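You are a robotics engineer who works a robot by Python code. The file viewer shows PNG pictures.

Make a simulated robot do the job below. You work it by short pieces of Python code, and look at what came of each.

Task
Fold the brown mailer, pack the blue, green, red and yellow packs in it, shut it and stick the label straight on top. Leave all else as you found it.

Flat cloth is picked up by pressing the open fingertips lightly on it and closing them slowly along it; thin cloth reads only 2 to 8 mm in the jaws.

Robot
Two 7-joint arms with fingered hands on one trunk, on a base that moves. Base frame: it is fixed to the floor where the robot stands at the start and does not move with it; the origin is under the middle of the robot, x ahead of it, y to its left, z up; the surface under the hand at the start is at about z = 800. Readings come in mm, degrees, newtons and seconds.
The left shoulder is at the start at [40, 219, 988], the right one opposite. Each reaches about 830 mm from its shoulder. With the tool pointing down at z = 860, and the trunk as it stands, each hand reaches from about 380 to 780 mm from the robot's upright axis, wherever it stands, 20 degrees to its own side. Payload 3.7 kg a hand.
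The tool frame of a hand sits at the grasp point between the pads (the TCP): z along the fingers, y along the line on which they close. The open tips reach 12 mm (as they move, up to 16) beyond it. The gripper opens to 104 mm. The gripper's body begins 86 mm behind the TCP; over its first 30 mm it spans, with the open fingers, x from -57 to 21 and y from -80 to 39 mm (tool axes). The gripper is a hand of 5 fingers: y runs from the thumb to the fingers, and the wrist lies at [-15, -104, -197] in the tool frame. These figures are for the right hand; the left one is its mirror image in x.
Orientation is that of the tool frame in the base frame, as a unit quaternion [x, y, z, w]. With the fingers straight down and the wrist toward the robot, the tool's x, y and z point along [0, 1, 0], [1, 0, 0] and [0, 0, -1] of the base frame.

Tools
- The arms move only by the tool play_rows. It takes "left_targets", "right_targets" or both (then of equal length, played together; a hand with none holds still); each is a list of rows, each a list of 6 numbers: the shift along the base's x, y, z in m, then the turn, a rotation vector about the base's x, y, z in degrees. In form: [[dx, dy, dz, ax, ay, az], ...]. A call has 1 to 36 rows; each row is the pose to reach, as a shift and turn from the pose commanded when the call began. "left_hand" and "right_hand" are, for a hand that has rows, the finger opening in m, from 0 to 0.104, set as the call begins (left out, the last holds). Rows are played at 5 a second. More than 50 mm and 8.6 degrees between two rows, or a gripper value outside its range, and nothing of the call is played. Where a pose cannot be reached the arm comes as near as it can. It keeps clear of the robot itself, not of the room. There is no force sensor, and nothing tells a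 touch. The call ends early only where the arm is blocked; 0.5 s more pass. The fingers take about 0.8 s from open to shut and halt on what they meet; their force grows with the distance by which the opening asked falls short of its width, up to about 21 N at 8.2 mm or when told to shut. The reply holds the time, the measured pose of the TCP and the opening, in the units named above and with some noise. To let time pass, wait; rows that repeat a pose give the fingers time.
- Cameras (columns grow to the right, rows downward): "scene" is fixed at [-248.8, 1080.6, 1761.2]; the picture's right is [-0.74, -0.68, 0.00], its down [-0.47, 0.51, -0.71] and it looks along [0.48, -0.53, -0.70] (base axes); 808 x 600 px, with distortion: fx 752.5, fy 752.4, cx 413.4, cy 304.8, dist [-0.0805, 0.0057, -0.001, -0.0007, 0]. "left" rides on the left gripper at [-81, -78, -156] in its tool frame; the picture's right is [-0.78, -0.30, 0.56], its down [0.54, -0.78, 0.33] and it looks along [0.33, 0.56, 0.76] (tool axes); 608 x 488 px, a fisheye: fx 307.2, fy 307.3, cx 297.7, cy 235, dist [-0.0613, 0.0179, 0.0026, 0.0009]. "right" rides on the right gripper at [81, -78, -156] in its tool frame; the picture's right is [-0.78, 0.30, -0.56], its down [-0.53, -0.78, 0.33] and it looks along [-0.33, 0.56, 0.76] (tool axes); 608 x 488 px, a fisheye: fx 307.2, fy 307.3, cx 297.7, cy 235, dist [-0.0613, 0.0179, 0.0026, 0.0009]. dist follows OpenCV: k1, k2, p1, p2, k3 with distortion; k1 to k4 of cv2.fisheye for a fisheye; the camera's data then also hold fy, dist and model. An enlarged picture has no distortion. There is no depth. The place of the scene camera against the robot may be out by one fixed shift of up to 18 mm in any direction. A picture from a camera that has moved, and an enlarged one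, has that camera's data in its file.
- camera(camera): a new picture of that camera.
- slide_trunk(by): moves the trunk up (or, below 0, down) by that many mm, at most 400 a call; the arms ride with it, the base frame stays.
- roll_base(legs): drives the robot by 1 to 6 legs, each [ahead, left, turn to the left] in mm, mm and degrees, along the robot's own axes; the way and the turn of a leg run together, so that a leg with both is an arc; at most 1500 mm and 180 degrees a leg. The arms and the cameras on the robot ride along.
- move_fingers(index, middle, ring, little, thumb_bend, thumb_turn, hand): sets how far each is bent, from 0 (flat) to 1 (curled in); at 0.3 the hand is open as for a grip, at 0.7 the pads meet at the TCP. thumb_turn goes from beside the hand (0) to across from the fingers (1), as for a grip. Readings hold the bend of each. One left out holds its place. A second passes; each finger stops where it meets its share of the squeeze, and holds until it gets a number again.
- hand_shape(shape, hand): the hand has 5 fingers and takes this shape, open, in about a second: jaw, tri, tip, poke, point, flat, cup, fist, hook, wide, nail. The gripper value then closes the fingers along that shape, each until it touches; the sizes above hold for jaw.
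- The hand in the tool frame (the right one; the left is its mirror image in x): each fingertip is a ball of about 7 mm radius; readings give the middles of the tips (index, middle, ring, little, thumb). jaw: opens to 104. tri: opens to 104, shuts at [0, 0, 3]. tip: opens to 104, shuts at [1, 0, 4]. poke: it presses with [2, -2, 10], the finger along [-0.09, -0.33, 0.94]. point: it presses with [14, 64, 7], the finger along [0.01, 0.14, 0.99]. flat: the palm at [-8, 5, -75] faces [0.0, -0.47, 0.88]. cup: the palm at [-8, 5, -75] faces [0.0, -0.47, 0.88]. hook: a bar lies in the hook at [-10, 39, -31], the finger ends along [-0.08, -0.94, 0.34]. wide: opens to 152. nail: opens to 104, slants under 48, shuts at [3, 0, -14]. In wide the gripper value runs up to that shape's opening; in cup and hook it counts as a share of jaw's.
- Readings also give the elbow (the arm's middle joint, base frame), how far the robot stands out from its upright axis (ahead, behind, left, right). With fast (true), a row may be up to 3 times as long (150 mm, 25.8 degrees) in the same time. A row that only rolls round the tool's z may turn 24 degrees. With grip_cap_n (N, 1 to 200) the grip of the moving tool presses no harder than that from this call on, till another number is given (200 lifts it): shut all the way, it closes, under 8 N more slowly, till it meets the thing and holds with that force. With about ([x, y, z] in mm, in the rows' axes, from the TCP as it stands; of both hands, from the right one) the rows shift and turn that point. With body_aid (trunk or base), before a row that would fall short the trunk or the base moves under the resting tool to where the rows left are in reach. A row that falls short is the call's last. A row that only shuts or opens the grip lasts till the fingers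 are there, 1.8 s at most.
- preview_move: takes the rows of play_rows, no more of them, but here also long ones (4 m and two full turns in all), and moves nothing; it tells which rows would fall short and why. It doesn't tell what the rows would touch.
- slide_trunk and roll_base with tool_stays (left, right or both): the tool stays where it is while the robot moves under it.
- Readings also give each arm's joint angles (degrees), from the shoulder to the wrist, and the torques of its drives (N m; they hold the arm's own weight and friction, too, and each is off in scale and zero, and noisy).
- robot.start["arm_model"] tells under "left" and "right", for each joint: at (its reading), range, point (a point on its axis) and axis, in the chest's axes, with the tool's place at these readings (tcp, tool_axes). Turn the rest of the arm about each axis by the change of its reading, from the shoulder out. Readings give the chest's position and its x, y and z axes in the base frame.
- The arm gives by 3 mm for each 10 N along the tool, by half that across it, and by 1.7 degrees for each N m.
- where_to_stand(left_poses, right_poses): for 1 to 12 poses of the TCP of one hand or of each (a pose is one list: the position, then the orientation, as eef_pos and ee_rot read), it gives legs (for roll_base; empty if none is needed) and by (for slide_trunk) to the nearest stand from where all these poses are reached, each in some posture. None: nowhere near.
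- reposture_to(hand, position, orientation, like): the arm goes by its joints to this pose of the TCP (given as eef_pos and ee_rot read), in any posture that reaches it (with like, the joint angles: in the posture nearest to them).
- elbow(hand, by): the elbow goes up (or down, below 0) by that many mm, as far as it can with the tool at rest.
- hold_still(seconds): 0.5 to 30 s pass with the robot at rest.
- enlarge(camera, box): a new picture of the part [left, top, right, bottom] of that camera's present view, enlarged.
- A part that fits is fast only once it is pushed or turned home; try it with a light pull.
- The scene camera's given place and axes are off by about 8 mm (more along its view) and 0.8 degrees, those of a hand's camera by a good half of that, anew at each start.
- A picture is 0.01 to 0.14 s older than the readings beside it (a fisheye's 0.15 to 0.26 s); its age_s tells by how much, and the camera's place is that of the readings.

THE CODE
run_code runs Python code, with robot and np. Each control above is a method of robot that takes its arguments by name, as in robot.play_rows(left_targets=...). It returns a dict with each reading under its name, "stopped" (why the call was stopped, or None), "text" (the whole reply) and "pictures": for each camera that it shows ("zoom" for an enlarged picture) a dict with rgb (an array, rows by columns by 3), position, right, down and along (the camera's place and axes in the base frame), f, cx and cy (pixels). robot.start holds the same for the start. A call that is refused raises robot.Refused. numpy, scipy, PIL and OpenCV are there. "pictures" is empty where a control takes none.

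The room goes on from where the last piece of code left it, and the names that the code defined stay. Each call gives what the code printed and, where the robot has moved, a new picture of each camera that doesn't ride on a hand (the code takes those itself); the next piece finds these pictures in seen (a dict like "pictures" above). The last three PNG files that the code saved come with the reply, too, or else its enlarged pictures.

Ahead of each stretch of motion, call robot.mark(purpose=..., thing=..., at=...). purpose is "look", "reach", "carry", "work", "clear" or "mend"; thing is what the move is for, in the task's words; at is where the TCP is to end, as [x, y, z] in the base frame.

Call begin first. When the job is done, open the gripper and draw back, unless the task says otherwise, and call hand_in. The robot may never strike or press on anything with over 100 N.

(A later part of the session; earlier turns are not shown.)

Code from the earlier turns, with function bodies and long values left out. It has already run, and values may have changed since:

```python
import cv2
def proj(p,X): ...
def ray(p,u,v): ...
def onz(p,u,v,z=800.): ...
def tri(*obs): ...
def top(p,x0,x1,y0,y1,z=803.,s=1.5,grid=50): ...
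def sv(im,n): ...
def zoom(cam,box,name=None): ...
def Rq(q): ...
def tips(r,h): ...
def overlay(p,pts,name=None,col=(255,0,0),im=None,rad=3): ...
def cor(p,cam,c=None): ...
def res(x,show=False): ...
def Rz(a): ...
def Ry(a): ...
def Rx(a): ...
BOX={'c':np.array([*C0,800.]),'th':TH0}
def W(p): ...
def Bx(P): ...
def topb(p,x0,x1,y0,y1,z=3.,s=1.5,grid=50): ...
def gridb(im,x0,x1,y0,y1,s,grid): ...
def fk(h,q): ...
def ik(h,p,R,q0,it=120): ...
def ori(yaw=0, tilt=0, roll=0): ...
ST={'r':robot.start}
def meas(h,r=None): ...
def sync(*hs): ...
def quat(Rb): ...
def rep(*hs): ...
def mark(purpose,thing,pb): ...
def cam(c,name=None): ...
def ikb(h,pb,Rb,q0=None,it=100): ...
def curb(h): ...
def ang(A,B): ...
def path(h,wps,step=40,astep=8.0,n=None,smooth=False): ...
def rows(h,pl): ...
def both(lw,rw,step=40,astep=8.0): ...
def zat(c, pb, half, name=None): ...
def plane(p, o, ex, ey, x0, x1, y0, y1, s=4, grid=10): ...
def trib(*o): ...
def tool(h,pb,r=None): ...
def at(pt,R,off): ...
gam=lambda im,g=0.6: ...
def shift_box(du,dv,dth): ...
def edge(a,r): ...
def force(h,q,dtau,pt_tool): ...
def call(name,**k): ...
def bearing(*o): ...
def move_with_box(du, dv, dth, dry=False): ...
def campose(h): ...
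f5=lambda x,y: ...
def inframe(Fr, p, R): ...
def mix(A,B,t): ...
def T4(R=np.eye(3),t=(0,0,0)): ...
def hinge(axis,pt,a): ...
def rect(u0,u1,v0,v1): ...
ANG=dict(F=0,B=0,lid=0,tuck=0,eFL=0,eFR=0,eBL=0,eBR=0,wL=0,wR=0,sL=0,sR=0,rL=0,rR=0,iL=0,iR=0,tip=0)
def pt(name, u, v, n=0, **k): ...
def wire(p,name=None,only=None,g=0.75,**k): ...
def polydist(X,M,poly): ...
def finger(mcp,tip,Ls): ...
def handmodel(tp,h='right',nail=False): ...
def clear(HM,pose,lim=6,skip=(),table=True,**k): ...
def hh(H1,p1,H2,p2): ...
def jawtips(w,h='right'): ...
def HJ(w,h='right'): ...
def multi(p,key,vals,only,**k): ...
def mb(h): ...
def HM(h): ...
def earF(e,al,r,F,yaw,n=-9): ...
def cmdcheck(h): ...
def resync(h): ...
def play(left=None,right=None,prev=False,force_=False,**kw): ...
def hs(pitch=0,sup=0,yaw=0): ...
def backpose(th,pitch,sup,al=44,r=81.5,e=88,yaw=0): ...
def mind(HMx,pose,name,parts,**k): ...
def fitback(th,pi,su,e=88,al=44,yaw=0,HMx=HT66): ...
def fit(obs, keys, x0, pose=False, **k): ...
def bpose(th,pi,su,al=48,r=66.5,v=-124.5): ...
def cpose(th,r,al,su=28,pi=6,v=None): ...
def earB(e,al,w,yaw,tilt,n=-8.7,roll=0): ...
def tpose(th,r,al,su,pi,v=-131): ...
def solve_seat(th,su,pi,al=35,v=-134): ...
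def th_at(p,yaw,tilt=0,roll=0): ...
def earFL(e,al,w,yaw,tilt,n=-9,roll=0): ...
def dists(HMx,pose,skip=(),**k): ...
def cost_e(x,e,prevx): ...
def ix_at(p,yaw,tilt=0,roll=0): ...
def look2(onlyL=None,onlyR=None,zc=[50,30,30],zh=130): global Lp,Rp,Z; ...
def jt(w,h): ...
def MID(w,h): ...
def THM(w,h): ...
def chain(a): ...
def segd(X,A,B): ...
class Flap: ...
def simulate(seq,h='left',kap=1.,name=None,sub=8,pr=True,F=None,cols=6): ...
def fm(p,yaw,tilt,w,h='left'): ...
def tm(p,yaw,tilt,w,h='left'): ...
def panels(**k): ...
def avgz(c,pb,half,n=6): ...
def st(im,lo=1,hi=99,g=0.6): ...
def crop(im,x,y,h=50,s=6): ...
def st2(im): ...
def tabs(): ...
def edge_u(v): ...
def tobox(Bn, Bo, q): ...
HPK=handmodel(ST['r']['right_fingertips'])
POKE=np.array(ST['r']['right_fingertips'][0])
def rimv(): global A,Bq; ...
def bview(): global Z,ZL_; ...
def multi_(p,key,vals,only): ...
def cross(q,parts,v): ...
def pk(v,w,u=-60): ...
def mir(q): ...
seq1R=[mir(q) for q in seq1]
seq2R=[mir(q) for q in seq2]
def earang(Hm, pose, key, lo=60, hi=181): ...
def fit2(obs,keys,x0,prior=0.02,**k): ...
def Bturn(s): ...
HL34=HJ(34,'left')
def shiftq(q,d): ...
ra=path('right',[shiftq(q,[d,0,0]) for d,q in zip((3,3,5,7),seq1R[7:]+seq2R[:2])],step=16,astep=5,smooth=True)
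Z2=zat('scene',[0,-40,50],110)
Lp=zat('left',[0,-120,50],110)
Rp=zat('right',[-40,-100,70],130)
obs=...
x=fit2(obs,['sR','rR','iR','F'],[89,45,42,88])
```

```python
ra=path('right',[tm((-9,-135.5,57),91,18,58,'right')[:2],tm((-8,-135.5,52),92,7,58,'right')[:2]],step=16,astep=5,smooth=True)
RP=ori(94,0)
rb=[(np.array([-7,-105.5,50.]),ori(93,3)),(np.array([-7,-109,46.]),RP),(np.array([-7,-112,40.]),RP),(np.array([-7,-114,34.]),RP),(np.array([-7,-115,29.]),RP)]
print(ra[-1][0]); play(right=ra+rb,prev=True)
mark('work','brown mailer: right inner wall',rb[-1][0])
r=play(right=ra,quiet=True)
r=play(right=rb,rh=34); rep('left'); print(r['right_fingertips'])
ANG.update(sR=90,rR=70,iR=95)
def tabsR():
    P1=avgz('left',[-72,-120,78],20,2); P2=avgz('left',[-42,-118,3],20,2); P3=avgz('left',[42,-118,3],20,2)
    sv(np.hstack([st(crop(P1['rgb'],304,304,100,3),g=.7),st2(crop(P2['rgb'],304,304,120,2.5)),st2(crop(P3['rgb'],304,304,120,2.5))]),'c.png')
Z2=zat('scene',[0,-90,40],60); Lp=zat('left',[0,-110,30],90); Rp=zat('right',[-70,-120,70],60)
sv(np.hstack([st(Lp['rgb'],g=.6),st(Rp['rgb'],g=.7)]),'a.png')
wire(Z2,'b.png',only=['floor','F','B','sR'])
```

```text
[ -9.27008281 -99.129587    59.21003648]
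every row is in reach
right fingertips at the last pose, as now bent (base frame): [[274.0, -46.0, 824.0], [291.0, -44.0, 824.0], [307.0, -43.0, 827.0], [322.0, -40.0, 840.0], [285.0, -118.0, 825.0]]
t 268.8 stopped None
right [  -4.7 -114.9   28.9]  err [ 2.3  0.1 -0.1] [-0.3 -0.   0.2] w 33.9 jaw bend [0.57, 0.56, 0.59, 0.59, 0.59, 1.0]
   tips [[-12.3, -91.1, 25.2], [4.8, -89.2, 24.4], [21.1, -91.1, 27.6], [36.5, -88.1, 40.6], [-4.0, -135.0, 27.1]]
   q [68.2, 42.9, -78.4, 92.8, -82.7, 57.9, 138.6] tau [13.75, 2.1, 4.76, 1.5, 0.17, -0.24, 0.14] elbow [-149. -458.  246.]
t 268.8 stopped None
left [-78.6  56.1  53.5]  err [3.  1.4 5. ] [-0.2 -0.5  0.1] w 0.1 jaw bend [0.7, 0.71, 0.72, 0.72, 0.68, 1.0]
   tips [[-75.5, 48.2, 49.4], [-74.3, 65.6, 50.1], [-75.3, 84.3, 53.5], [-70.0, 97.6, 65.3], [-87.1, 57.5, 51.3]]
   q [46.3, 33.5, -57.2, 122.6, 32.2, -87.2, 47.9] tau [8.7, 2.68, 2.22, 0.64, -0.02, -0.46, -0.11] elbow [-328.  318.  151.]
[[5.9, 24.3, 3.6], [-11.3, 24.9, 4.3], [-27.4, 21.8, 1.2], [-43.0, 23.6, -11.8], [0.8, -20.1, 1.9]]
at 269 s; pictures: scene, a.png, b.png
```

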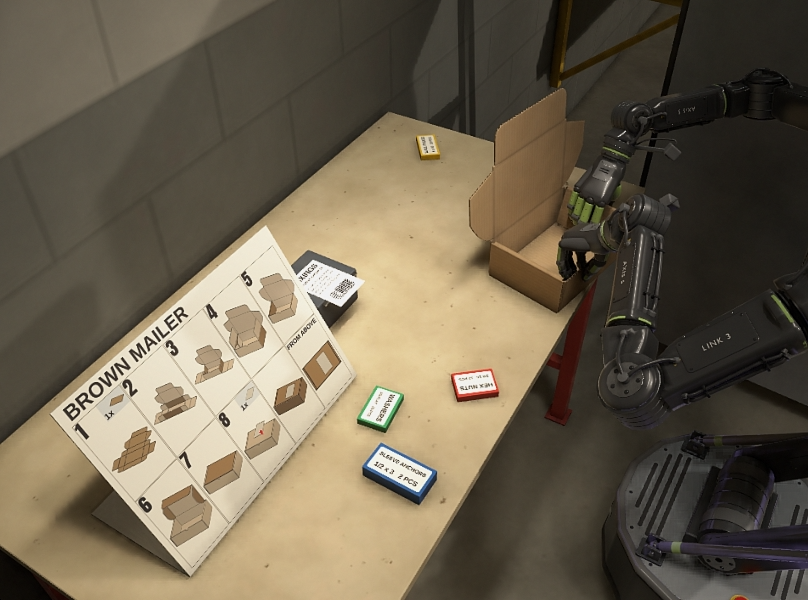

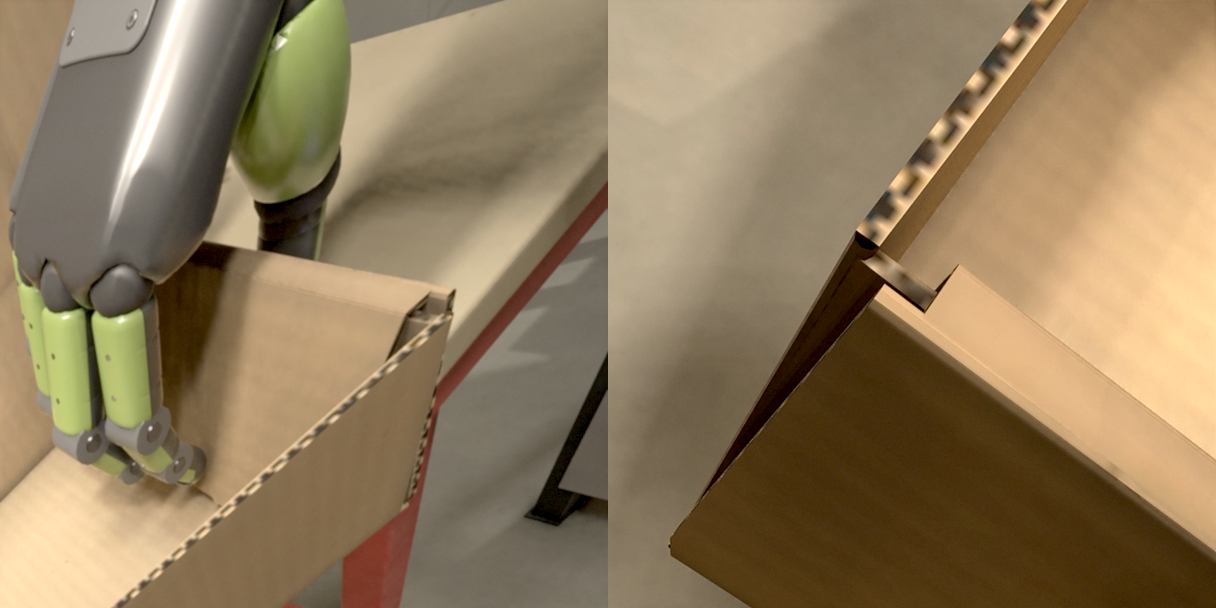

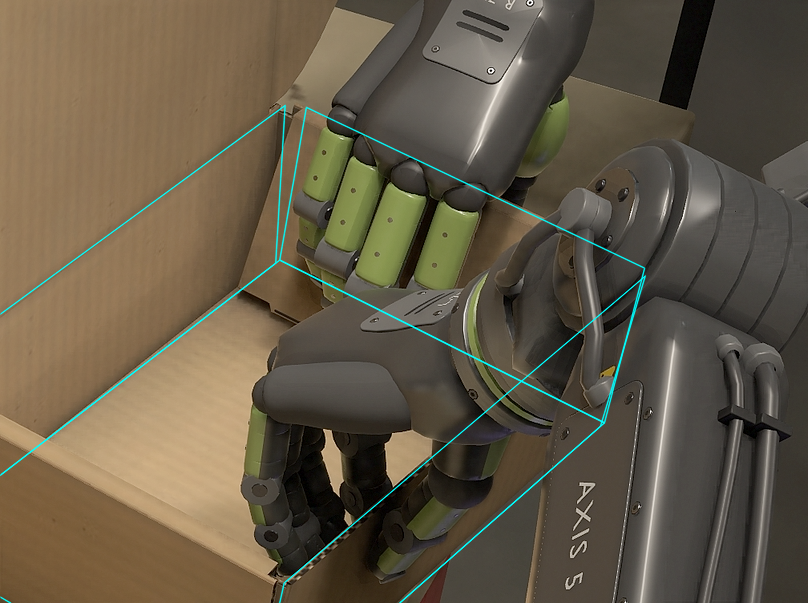

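```python
pl,Rl=curb('left')
la=[(pl+[d,0,0],Rl) for d in (1.5,3,4.5,5.5)]
ra=[(np.array([-7,-115-10.5*t,29.]),RP) for t in np.arange(1,13)/12]
mark('work','brown mailer: right inner wall tabs',ra[-1][0])
r=play(left=la,right=ra,rh=0); print(r['right_fingertips'])
Z2=zat('scene',[0,-90,40],60); Lp=zat('left',[0,-110,30],90); Rp=zat('right',[-70,-120,70],60)
sv(np.hstack([st(Lp['rgb'],g=.6),st(Rp['rgb'],g=.7)]),'a.png')
wire(Z2,'b.png',only=['floor','F','B','sR'])
P=avgz('scene',[42,-118,3],14,3); sv(st(P['rgb'],g=.6),'c.png')
```

```text
t 271.9 stopped None
left [-74.2  55.9  53.3]  err [1.9 1.2 4.8] [-0.2 -0.3  0.1] w 0.1 jaw bend [0.71, 0.71, 0.72, 0.72, 0.68, 1.0]
   tips [[-71.2, 50.4, 50.4], [-70.0, 66.2, 50.7], [-70.9, 84.2, 53.3], [-65.6, 97.4, 65.1], [-83.7, 58.1, 51.4]]
   q [46.6, 33.2, -57.2, 121.6, 32.4, -86.9, 47.5] tau [9.22, 1.84, 2.93, 0.15, -0.47, 0.09, -0.09] elbow [-328.  321.  153.]
right [  -6.1 -122.8   28.1]  err [ 0.9  2.7 -0.9] [-0.3  0.1  0.3] w 11.4 jaw bend [0.67, 0.68, 0.68, 0.69, 0.67, 1.0]
   tips [[-12.2, -110.8, 25.2], [3.6, -109.5, 25.6], [19.8, -109.9, 29.1], [35.3, -108.5, 39.4], [-6.4, -129.4, 27.1]]
   q [67.8, 44.3, -78.1, 93.2, -82.0, 58.1, 137.4] tau [15.02, 1.44, 5.72, 1.19, 0.56, -0.44, -0.02] elbow [-150. -466.  247.]
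[[5.2, 12.4, 2.8], [-10.6, 12.5, 2.4], [-26.8, 10.9, -1.1], [-42.3, 11.1, -11.5], [0.8, -6.6, 1.0]]
at 272 s; pictures: scene, a.png, b.png, c.png
```

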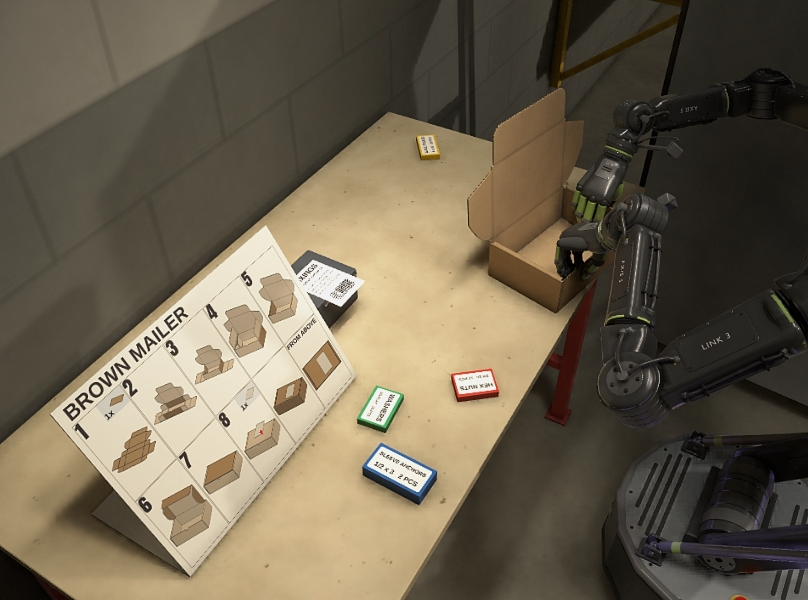

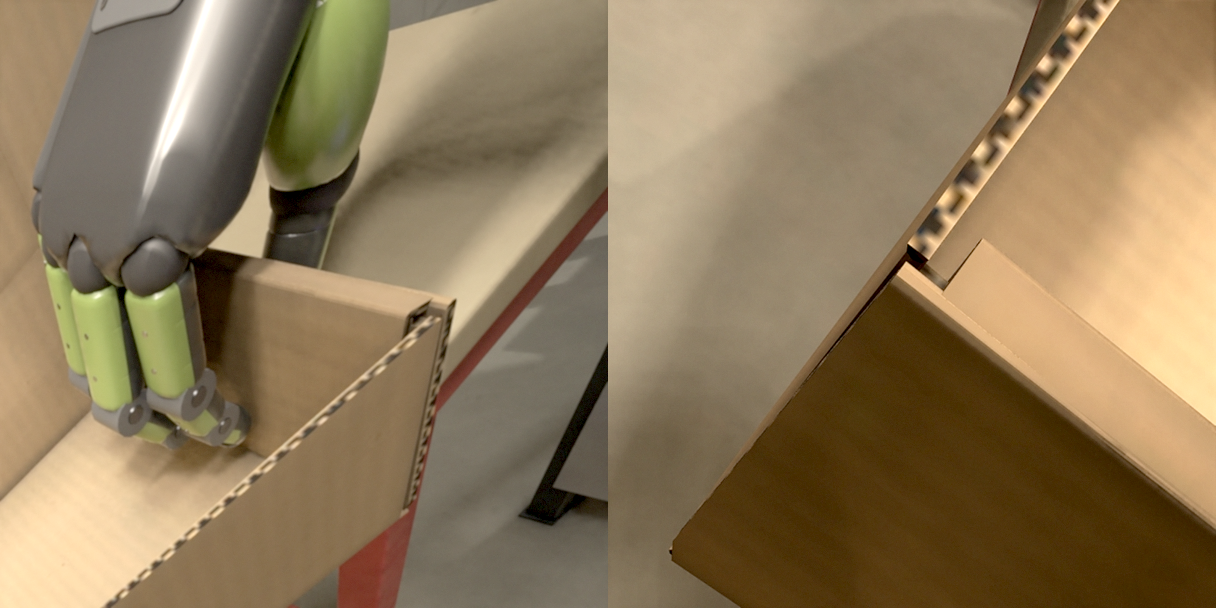

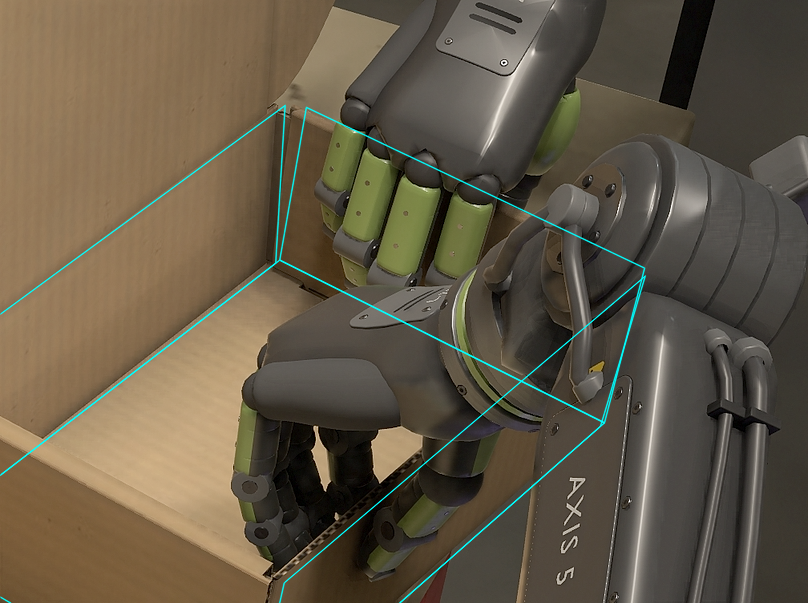

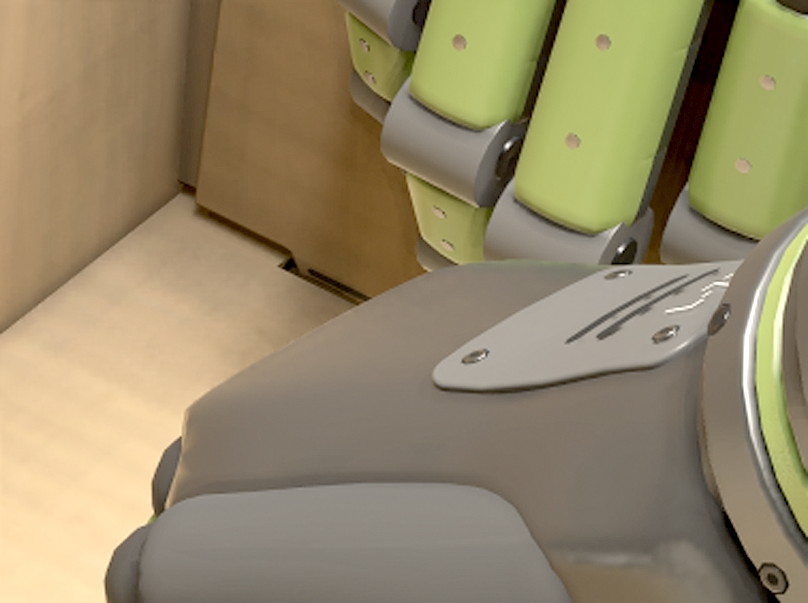

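```python
shift_box(2.5,1.5,0)
B0={'c':BOX['c'].copy(),'th':BOX['th']}; B1={'c':BOX['c']+Rz(11)@[8,0,0],'th':10.5}
pl,Rl=curb('left'); pr,Rr=curb('right'); print(pl,pr)
la=[];ra=[]; N=7
for t in np.arange(1,N+1)/N:
    s=t*t*(3-2*t); Bt={'c':B0['c']+(B1['c']-B0['c'])*s,'th':B0['th']+(B1['th']-B0['th'])*s}
    la.append(tobox(Bt,B0,(pl+[0,0,4*min(1,t*3.5)],Rl))); ra.append(tobox(Bt,B0,(pr+[0,1*min(1,t*3.5),0],Rr)))
play(left=la,right=ra,prev=True)
robot.mark(purpose='carry',thing='brown mailer: back onto the table',at=[round(float(a),1) for a in W(ra[-1][0])])
r=play(left=la,right=ra)
BOX.update(c=B1['c'].copy(),th=B1['th']); rep()
Z2=zat('scene',[0,0,50],110); wire(Z2,'b.png',only=['floor','F','B','sR','sL','lid','wL','wR'])
move_with_box(195,0,2.2,dry=True)
```

```text
{'c': array([292.98924042,  35.17121448, 800.        ]), 'th': np.float64(-0.6073682184909106)}
[-78.55693378  53.21044395  48.5       ] [  -9.5 -127.    29. ]
every row is in reach
left fingertips at the last pose, as now bent (base frame): [[218.0, 72.0, 849.0], [217.0, 88.0, 849.0], [213.0, 104.0, 852.0], [216.0, 120.0, 864.0], [205.0, 77.0, 850.0]]
right fingertips at the last pose, as now bent (base frame): [[307.0, -79.0, 825.0], [322.0, -75.0, 826.0], [338.0, -72.0, 829.0], [352.0, -68.0, 840.0], [316.0, -96.0, 827.0]]
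t 274.2 stopped None
left [-76.9  41.3  54.2]  err [2.6 2.6 1.7] [ 0.2 -0.2 -0.2] w 0.1 jaw bend [0.71, 0.71, 0.72, 0.72, 0.68, 1.0]
   tips [[-72.7, 36.0, 50.9], [-74.4, 52.7, 51.1], [-78.0, 69.1, 53.9], [-76.2, 83.6, 66.2], [-85.7, 41.9, 52.7]]
   q [47.2, 27.6, -59.5, 121.5, 25.3, -96.5, 58.6] tau [11.34, -0.36, 4.01, 2.93, -0.17, 0.5, 0.04] elbow [-314.  293.  149.]
right [  22.2 -123.6   27. ]  err [-0.6  0.2 -2. ] [-0.3  0.3 -0. ] w 10.7 jaw bend [0.67, 0.68, 0.68, 0.7, 0.67, 1.0]
   tips [[13.8, -114.2, 24.0], [30.3, -110.1, 23.8], [45.3, -106.1, 27.9], [59.7, -103.0, 38.8], [22.8, -130.7, 25.8]]
   q [69.2, 37.5, -76.0, 78.5, -74.4, 67.7, 118.7] tau [16.54, 1.45, 5.67, 2.02, 0.78, -0.42, 0.02] elbow [-135. -435.  243.]
t 274.2 stopped None
left [-75.5  55.3  54.2]  err [3.  2.1 1.7] [ 0.1 -0.2 -0.2] w 0.1 jaw bend [0.71, 0.71, 0.72, 0.72, 0.68, 1.0]
   tips [[-72.4, 49.2, 50.9], [-70.8, 66.0, 51.1], [-71.2, 82.8, 53.9], [-66.7, 96.7, 66.2], [-84.0, 57.5, 52.7]]
   q [47.2, 27.6, -59.5, 121.5, 25.3, -96.5, 58.6] tau [11.34, -0.36, 4.01, 2.93, -0.17, 0.5, 0.04] elbow [-260.  348.  149.]
right [ -10.  -125.7   27. ]  err [-0.5  0.3 -2. ] [-0.2  0.4 -0. ] w 10.7 jaw bend [0.67, 0.68, 0.68, 0.7, 0.67, 1.0]
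   tips [[-16.5, -114.8, 24.0], [0.5, -113.9, 23.8], [16.0, -112.9, 27.9], [30.8, -112.7, 38.8], [-10.8, -132.8, 25.8]]
   q [69.2, 37.5, -76.0, 78.5, -74.4, 67.7, 118.7] tau [16.54, 1.45, 5.67, 2.02, 0.78, -0.42, 0.02] elbow [-224. -400.  243.]
[195.1, -16.1, 2.2] [-12.66523551 -37.05329897 800.        ]
at 274 s; pictures: scene, b.png
```

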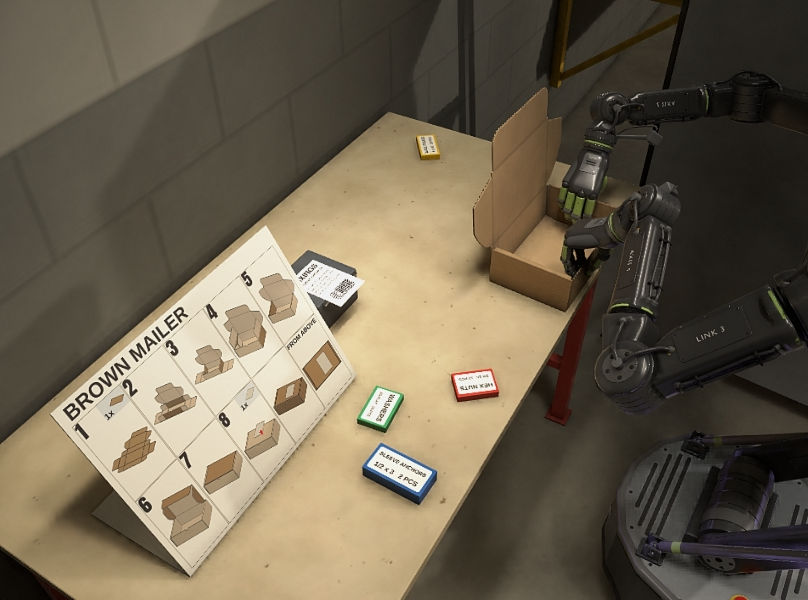

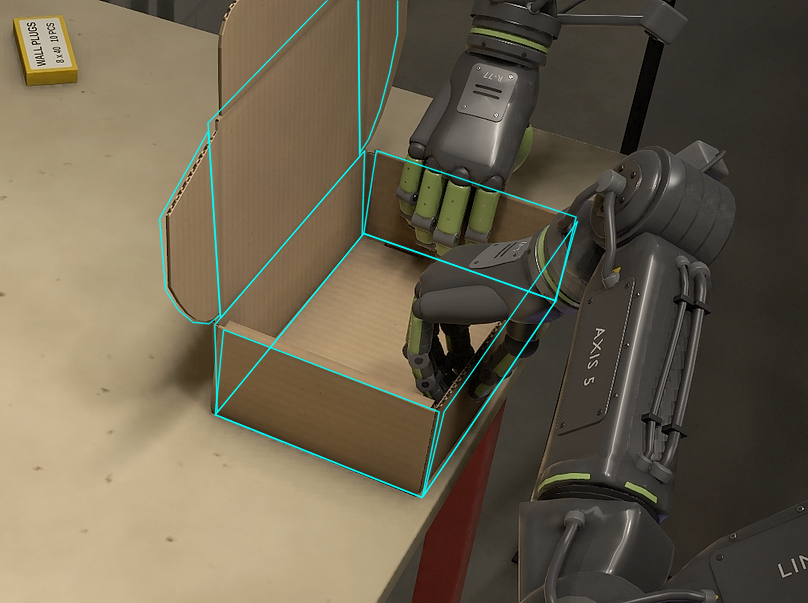

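```python
print({k:v for k,v in robot.start.items() if k in ('stands out','robot x, y, heading','chest position')}, ST['r']['stands out'])
S=cor(cam('scene'),'scene'); Lp=cor(cam('left'),'left'); Rp=cor(cam('right'),'right')
def topw(p,x0,x1,y0,y1,z,s=0.7):
    xs=np.arange(x1,x0,-1/s); ys=np.arange(y1,y0,-1/s); Y,X=np.meshgrid(ys,xs); P=np.stack([X,Y,np.full_like(X,z)],-1)
    uv=proj(p,P).astype(np.float32); uv[((P-p['position'])@p['along'])<0]=-10
    im=gam(cv2.remap(p['rgb'],uv[...,0],uv[...,1],cv2.INTER_CUBIC),.6).copy()
    for x in range(int(np.ceil(x0/100))*100,x1,100): cv2.line(im,(0,int((x1-x)*s)),(im.shape[1],int((x1-x)*s)),(0,255,255),1); cv2.putText(im,str(x),(0,int((x1-x)*s)),0,.4,(255,255,0))
    for y in range(int(np.ceil(y0/100))*100,y1,100): cv2.line(im,(int((y1-y)*s),0),(int((y1-y)*s),im.shape[0]),(0,255,255),1); cv2.putText(im,str(y),(int((y1-y)*s),12),0,.4,(255,255,0))
    return im
sv(np.hstack([topw(S,-600,500,-600,400,5),topw(Rp,-600,500,-600,400,5)]),'a.png')
sv(np.hstack([gam(Lp['rgb'],.7),gam(Rp['rgb'],.7)]),'lr.png')
```

```text
{'robot x, y, heading': [-0.3, 2.4, -0.4], 'stands out': [665.0, 427.0, 565.0, 358.0], 'chest position': [1.4, 2.6, 988.3]} [580.0, 362.0, 423.0, 471.0]
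at 274 s; pictures: a.png, lr.png
```

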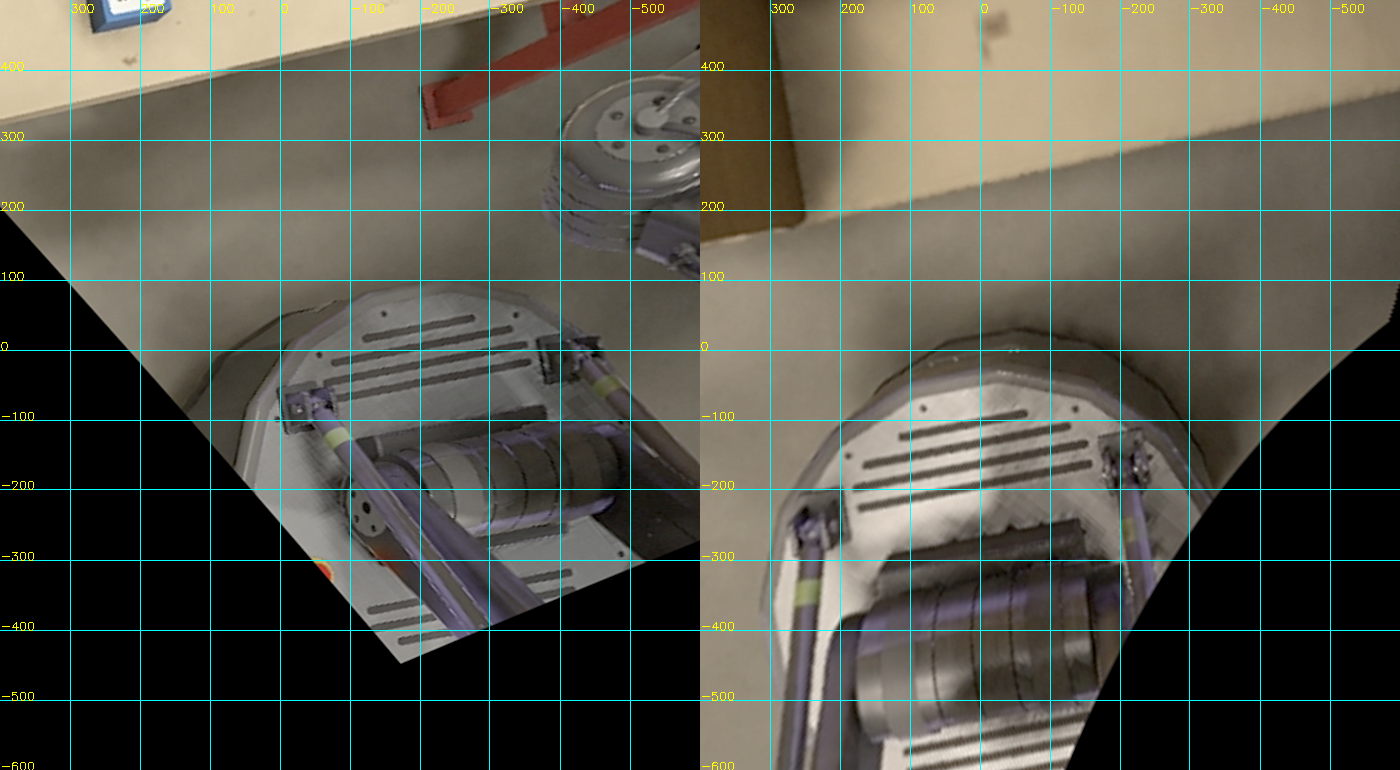

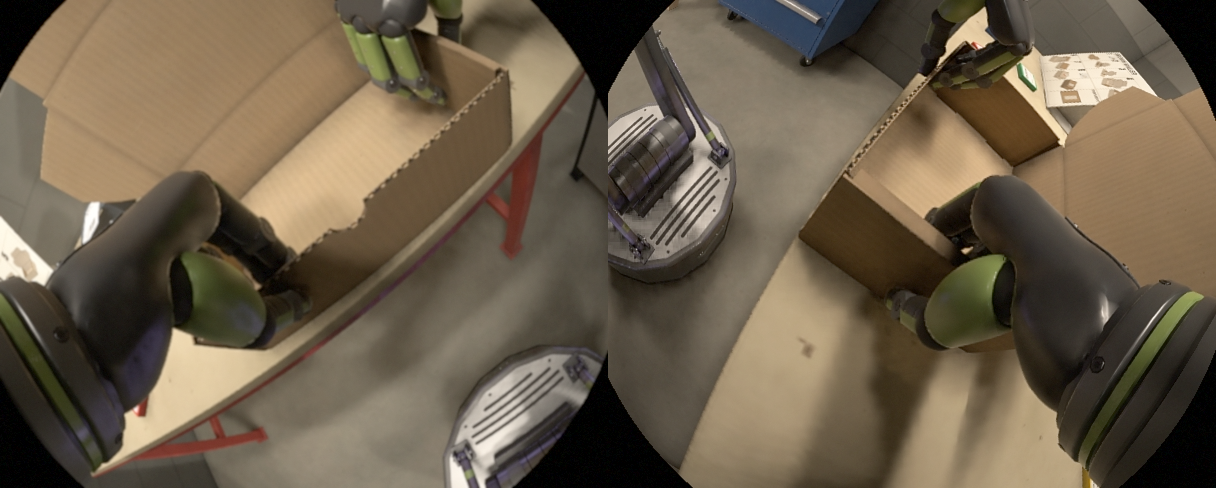

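```python
robot.mark(purpose='carry',thing='brown mailer: back onto the table',at=[round(float(a),1) for a in W(mb('right')[0])+Rz(12)@[200,0,0]])
move_with_box(195,16,2.2)
Z2=zat('scene',[0,0,50],110); Lp=zat('left',[0,-110,30],130); Rp=zat('right',[-40,-60,40],200)
wire(Z2,'b.png',only=['floor','F','B','sR','sL','lid','wL','wR'])
sv(np.hstack([wire(Lp,only=['floor','F','B','sR','sL']),wire(Rp,only=['floor','F','B','sR','sL'])]),'a.png')
```

```text
[194.8, -0.1, 2.2] [-16.18277477 -21.44474627 800.        ]
[-14.2, -20.7, 13.1] None [-12.4, -21.9, 1132.9] [-202.4, -61.6, 1132.5]
t 276.4 stopped None
left [-78.8  54.   53.1]  err [-0.3  0.8  0.6] [ 0.   0.  -0.6] w 0.1 jaw bend [0.71, 0.71, 0.72, 0.72, 0.68, 1.0]
   tips [[-75.8, 48.0, 49.8], [-75.0, 64.7, 48.9], [-74.3, 81.5, 52.7], [-69.6, 95.4, 65.0], [-87.3, 56.3, 51.6]]
   q [47.2, 27.5, -59.6, 121.5, 25.5, -96.5, 58.6] tau [12.25, 0.52, 4.55, 2.5, -0.65, 0.16, -0.02] elbow [-258.  349.  144.]
right [ -12.5 -127.8   27.2]  err [-3.  -1.8 -1.8] [-0.4 -0.1  0. ] w 8.4 jaw bend [0.67, 0.68, 0.69, 0.7, 0.68, 1.0]
   tips [[-20.4, -115.9, 23.0], [-2.0, -116.1, 24.0], [13.5, -115.1, 28.3], [28.2, -114.8, 39.3], [-12.5, -134.2, 25.8]]
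   q [69.3, 37.5, -76.1, 78.7, -74.6, 67.7, 118.4] tau [16.17, 0.8, 5.33, 1.92, 0.73, -0.29, 0.03] elbow [-231. -399.  245.]
at 276 s; pictures: scene, b.png, a.png
```

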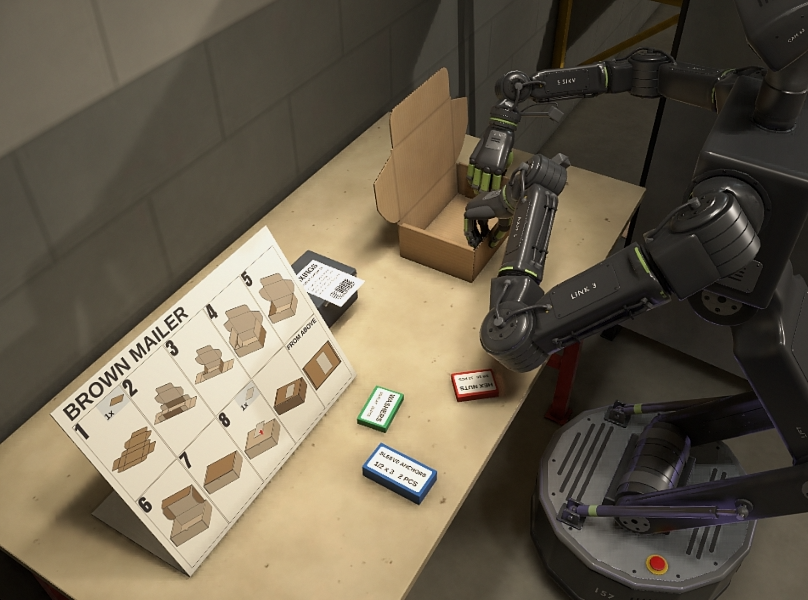

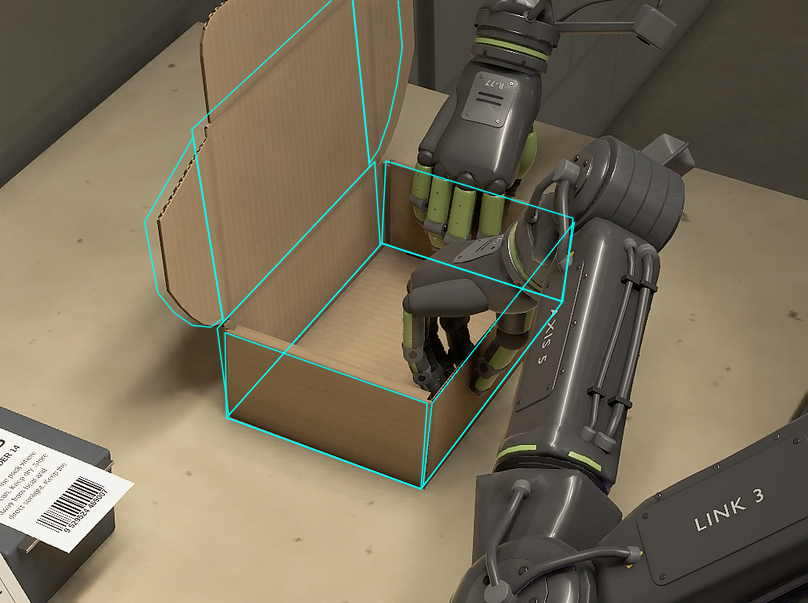

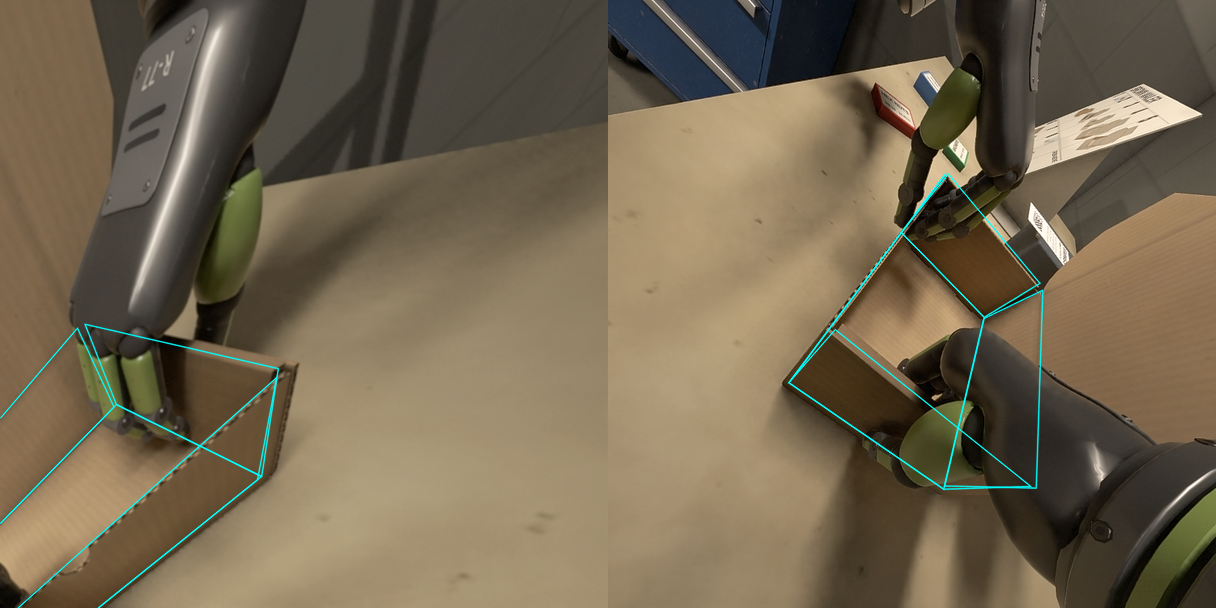

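```python
obs=[(Z2,'sL',81,125.5,228,416),(Z2,'sL',-81,125.5,422,488),(Z2,'sL',81,204,226,326),(Z2,'B',157,-122.5,377,161),(Z2,'lid',311,114,207,128),(Z2,'wL',280,183,158,222),
(Lp,'sR',-81,-204,298,364),(Lp,'sR',-81,-125.5,275,473),(Lp,'F',-157,-122.5,283,374),(Rp,'sR',-81,-125.5,175,383),(Rp,'sR',-81,-204,219,334),(Rp,'sL',-81,204,338,176)]
x=fit2(obs,['sR','F','B','lid'],[90,90,85,0])
shift_box(*x[-3:]); ANG.update(sR=x[0],F=x[1],B=x[2],lid=x[3],rR=72,iR=108,eFR=90,eBR=90); rep()
A=zat('left',[-65,-120,80],40); Bq=zat('right',[-70,-120,80],50)
sv(np.hstack([wire(A,only=['rR','F']),wire(Bq,only=['rR','F'])]),'a.png')
POKEL=POKE*[-1,1,1]
HPKL=(HPK[0],HPK[1]*[-1,1,1,1])
def pkL(v,w,u=-60): return at([u,v,w],ori(-20,30),POKEL)
print(hh(HPKL,pkL(-118,86),HM('right'),mb('right')),clear(HPKL,pkL(-118,86),lim=10),ikb('left',*pkL(-118,86)))
```

```text
{'sR': 88.3, 'F': 89.2, 'B': 83.2, 'lid': 2.9, 'du': -0.8, 'dv': -3.5, 'dth': -0.4} [-0.7 -2.   1.6 -0.9 -0.3  1.8  0.3 -1.7  0.5  0.4 -0.6 -1.1 -1.2 -3.
 -4.7  1.8  0.2 -1.6 -0.6 -0.3 -1.4 -1.2  0.3 -3.6 -0.  -0.1 -0. ]
{'c': array([488.68780417,  95.86996963, 800.        ]), 'th': np.float64(12.70067175285306)}
t 276.4 stopped None
left [-78.4  57.   53.1]  err [-0.3  0.8  0.6] [ 0.   0.  -0.6] w 0.1 jaw bend [0.71, 0.71, 0.72, 0.72, 0.68, 1.0]
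   tips [[-75.3, 50.9, 49.8], [-74.7, 67.6, 48.9], [-74.1, 84.4, 52.7], [-69.5, 98.4, 65.0], [-86.8, 59.2, 51.6]]
   q [47.2, 27.5, -59.6, 121.5, 25.5, -96.5, 58.6] tau [12.25, 0.52, 4.55, 2.5, -0.65, 0.16, -0.02] elbow [-259.  350.  144.]
right [ -10.8 -124.4   27.2]  err [-3.  -1.8 -1.8] [-0.4 -0.1  0. ] w 8.4 jaw bend [0.67, 0.68, 0.69, 0.7, 0.68, 1.0]
   tips [[-18.8, -112.5, 23.0], [-0.4, -112.6, 24.0], [15.1, -111.5, 28.3], [29.8, -111.1, 39.3], [-10.7, -130.9, 25.8]]
   q [69.3, 37.5, -76.1, 78.7, -74.6, 67.7, 118.4] tau [16.17, 0.8, 5.33, 1.92, 0.73, -0.29, 0.03] elbow [-228. -397.  245.]
mid1-palm 10 ['eFR-idx3 2', 'sR-idx3 3', 'rR-idx3 -4', 'iR-idx3 -4'] (array([ 40.,   6., -69., 113., -14., -80.,  57.]), np.float64(0.0), np.float64(0.0), 29, array([-269.,  232.,   95.]))
at 276 s; pictures: a.png
```

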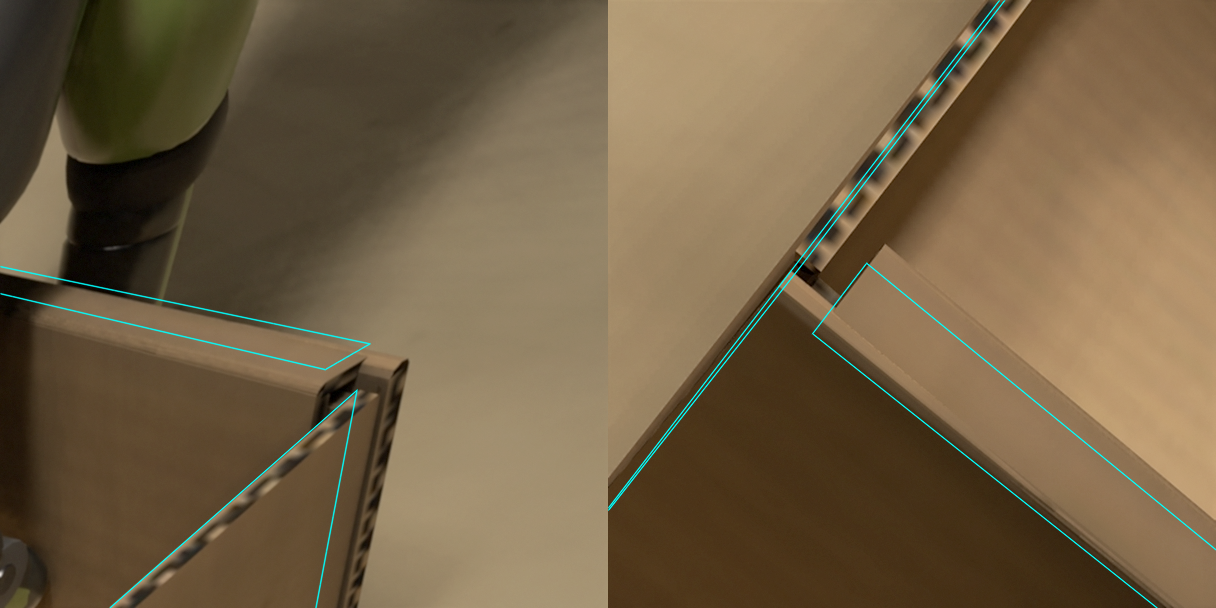

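```python
print(trib((A,322,387),(Bq,277,245)),trib((A,408,362),(Bq,182,277)))
pl,Rl=curb('left')
l1=[(pl+[0,0,2],Rl)]+path('left',[(pl+[0,0,12],Rl),(pl+[-1,-3,45],ori(-7,2)),((-82,15,122),ori(-13,13))],smooth=True)
for q in l1: print(q[0].round(),clear(HL34,q,lim=7),hh(HL34,q,HM('right'),mb('right')))
mark('reach','brown mailer: right rim',pkL(-118,104)[0])
r=play(left=l1,lh=30)
r=call('hand_shape',shape='poke',hand='left')
r=call('elbow',hand='left',by=70); rep('left')
l2=path('left',[pkL(-70,122,-72),pkL(-116,108,-63)],smooth=True)
for q in l2: print(q[0].round(),clear(HPKL,q,lim=7),hh(HPKL,q,HM('right'),mb('right')))
r=play(left=l2); rep('right'); print(r['left_fingertips'])
A=zat('left',[-65,-120,85],40); Bq=zat('right',[-70,-120,90],70)
sv(np.hstack([wire(A,only=['rR','F']),wire(Bq,only=['rR','F'])]),'a.png')
```

```text
(array([ -77.6, -119. ,   82.1]), [1.0, 1.0]) (array([ -82. , -126. ,   80.3]), [1.4, 1.4])
[-78.  56.  54.] [] idx1-idx1 112
[-78.  55.  81.] [] idx1-idx1 113
[-79.  51. 103.] [] idx2-idx1 114
[-81.  37. 116.] [] idx2-idx1 103
[-82.  15. 122.] [] idx2-idx1 84
t 278.3 stopped None
left [-82.2  14.4 123.2]  err [-0.2 -0.6  1.2] [ 0.3 -0.1 -0.7] w 28.4 jaw bend [0.59, 0.58, 0.58, 0.58, 0.6, 1.0]
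   tips [[-61.3, 3.2, 124.6], [-58.5, 19.4, 124.1], [-54.8, 35.4, 128.5], [-51.1, 49.9, 140.5], [-103.5, 19.0, 115.5]]
   q [52.0, 22.7, -61.4, 129.0, 17.8, -99.7, 59.3] tau [12.86, -0.21, 5.08, 2.47, -0.9, 0.61, 0.04] elbow [-237.  323.  153.]
t 280.9 stopped None
left [-82.6  14.3 123. ]  err [-0.6 -0.7  1. ] [ 0.3 -0.2 -0.7] w 0.0 poke bend [0.71, 0.93, 0.95, 0.96, 1.0, 1.0]
   tips [[-81.5, 11.0, 119.6], [-94.8, 25.7, 168.7], [-95.7, 42.7, 175.5], [-94.6, 54.9, 181.9], [-96.2, 11.5, 162.4]]
   q [66.0, 27.8, -75.5, 129.1, 25.1, -94.3, 73.3] tau [13.42, 0.04, 6.25, 1.97, -0.85, 0.32, -0.01] elbow [-213.  345.  224.]
[-80. -16. 124.] [] idx3-idx1 75
[-76. -48. 124.] [] idx3-idx1 51
[-71. -80. 122.] [] idx3-palm 31
[ -64. -114.  110.] [] idx3-palm 22
t 282.2 stopped None
left [ -65.8 -113.8  111. ]  err [-1.6 -0.2  1. ] [ 0.4 -0.3 -0.4] w 0.0 poke bend [0.71, 0.93, 0.95, 0.96, 1.0, 1.0]
   tips [[-64.3, -117.5, 108.3], [-88.6, -96.7, 150.5], [-89.2, -79.0, 155.5], [-88.3, -66.5, 161.2], [-90.0, -111.2, 145.0]]
   q [62.8, 10.2, -86.8, 115.6, -1.3, -86.4, 77.5] tau [13.7, -2.03, 6.2, 2.92, -1.17, 0.37, 0.07] elbow [-197.  253.  192.]
t 282.2 stopped None
right [ -10.4 -124.1   27.8]  err [-2.6 -1.5 -1.2] [-0.5 -0.1  0. ] w 8.2 jaw bend [0.67, 0.68, 0.69, 0.7, 0.68, 1.0]
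   tips [[-17.3, -113.7, 24.3], [-1.4, -112.2, 24.0], [15.4, -111.2, 28.8], [30.1, -110.7, 39.8], [-9.5, -132.5, 25.8]]
   q [69.3, 37.6, -76.1, 79.0, -74.7, 67.7, 118.6] tau [16.47, 1.07, 4.51, 1.27, 0.61, -0.35, -0.05] elbow [-227. -395.  243.]
[[-3.0, 1.0, 3.7], [8.4, -3.9, -47.8], [24.8, -7.2, -55.4], [36.9, -7.5, -62.0], [-5.7, -3.3, -41.3]]
at 282 s; pictures: scene, a.png
```

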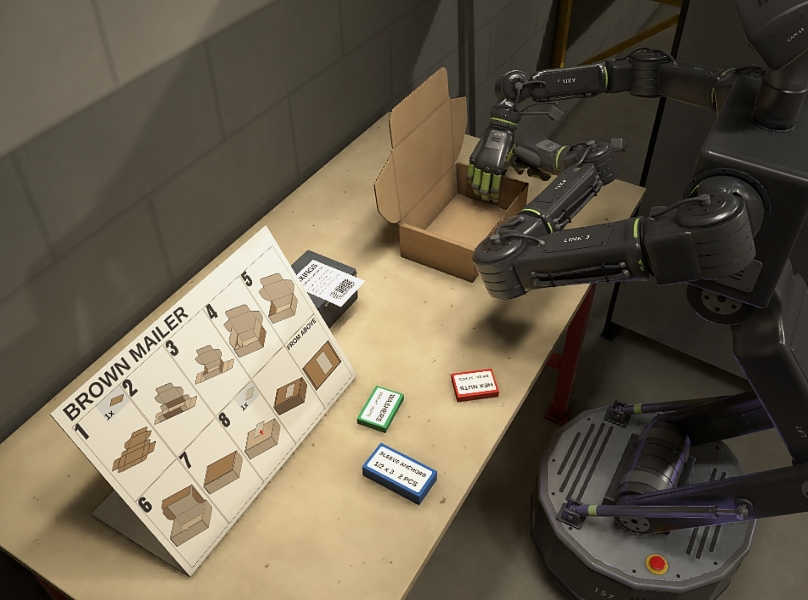

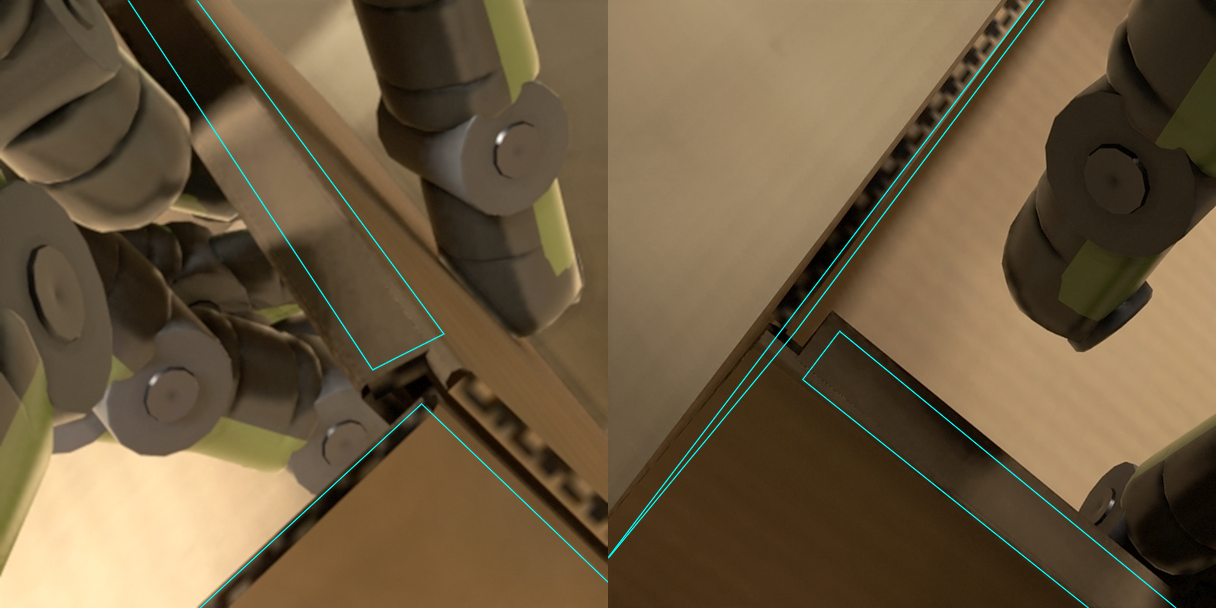

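```python
print(trib((A,362,388),(Bq,225,312)))
def rimvR(n='b.png'):
    global A,Bq
    A=zat('left',[-65,-120,82],40); Bq=zat('right',[-70,-120,85],50)
    sv(np.hstack([st(A['rgb'],g=.6),st(Bq['rgb'],g=.6)]),n)
def tabR(n='c.png'):
    P=avgz('scene',[42,-118,3],14,4); P2=avgz('left',[-42,-118,3],25,2); sv(np.hstack([st(P['rgb'],g=.6)[:600],st(P2['rgb'],g=.6)[:600]]),n)
tabR('a.png')
tau0=np.array(ST['r']['left_joint torques'])
la=[pkL(-117.5,99,-61),pkL(-118,92,-60),pkL(-118,87,-60),pkL(-118,83,-60),pkL(-118,79.5,-60),pkL(-118,79.5,-60)]
mark('work','brown mailer: right rim',la[-1][0])
r=play(left=la); rep('right'); print(r['left_fingertips'],force('left',r['left_joint angles'],np.array(r['left_joint torques'])-tau0,POKEL))
rimvR(); tabR()
```

```text
(array([ -78.7, -119.8,   82.7]), [0.2, 0.2])
t 283.6 stopped None
left [ -62.5 -118.3   88.7]  err [-1.3 -2.8  7.2] [-0.2 -0.6 -0.6] w 0.0 poke bend [0.7, 0.93, 0.95, 0.96, 1.0, 1.0]
   tips [[-61.3, -120.8, 86.6], [-85.6, -100.7, 127.8], [-86.1, -83.0, 132.7], [-85.2, -70.4, 138.2], [-86.9, -115.3, 122.5]]
   q [61.0, 10.2, -89.1, 112.8, -4.7, -83.3, 79.6] tau [9.21, -0.06, 2.19, 0.34, 1.09, -0.21, -0.11] elbow [-200.  251.  180.]
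t 283.6 stopped None
right [ -10.  -125.8   27.5]  err [-2.2 -3.2 -1.5] [-0.5 -0.1  0. ] w 8.1 jaw bend [0.67, 0.68, 0.69, 0.7, 0.68, 1.0]
   tips [[-16.9, -115.4, 24.0], [-1.0, -113.9, 23.7], [15.9, -112.8, 28.5], [30.6, -112.4, 39.5], [-9.0, -134.1, 25.5]]
   q [69.2, 37.5, -76.1, 78.6, -74.7, 67.6, 118.3] tau [16.74, 0.47, 5.75, 1.96, 0.87, -0.19, 0.23] elbow [-228. -400.  244.]
[[-1.9, 0.7, 2.8], [8.4, -3.9, -47.8], [24.8, -7.2, -55.4], [36.9, -7.5, -62.0], [-5.7, -3.3, -41.3]] (array([  0.8,   0. , -12.2]), array([ 0.39, -0.26,  0.29, -0.1 ,  0.08, -0.03,  0.01]))
at 284 s; pictures: scene, a.png, b.png, c.png
```

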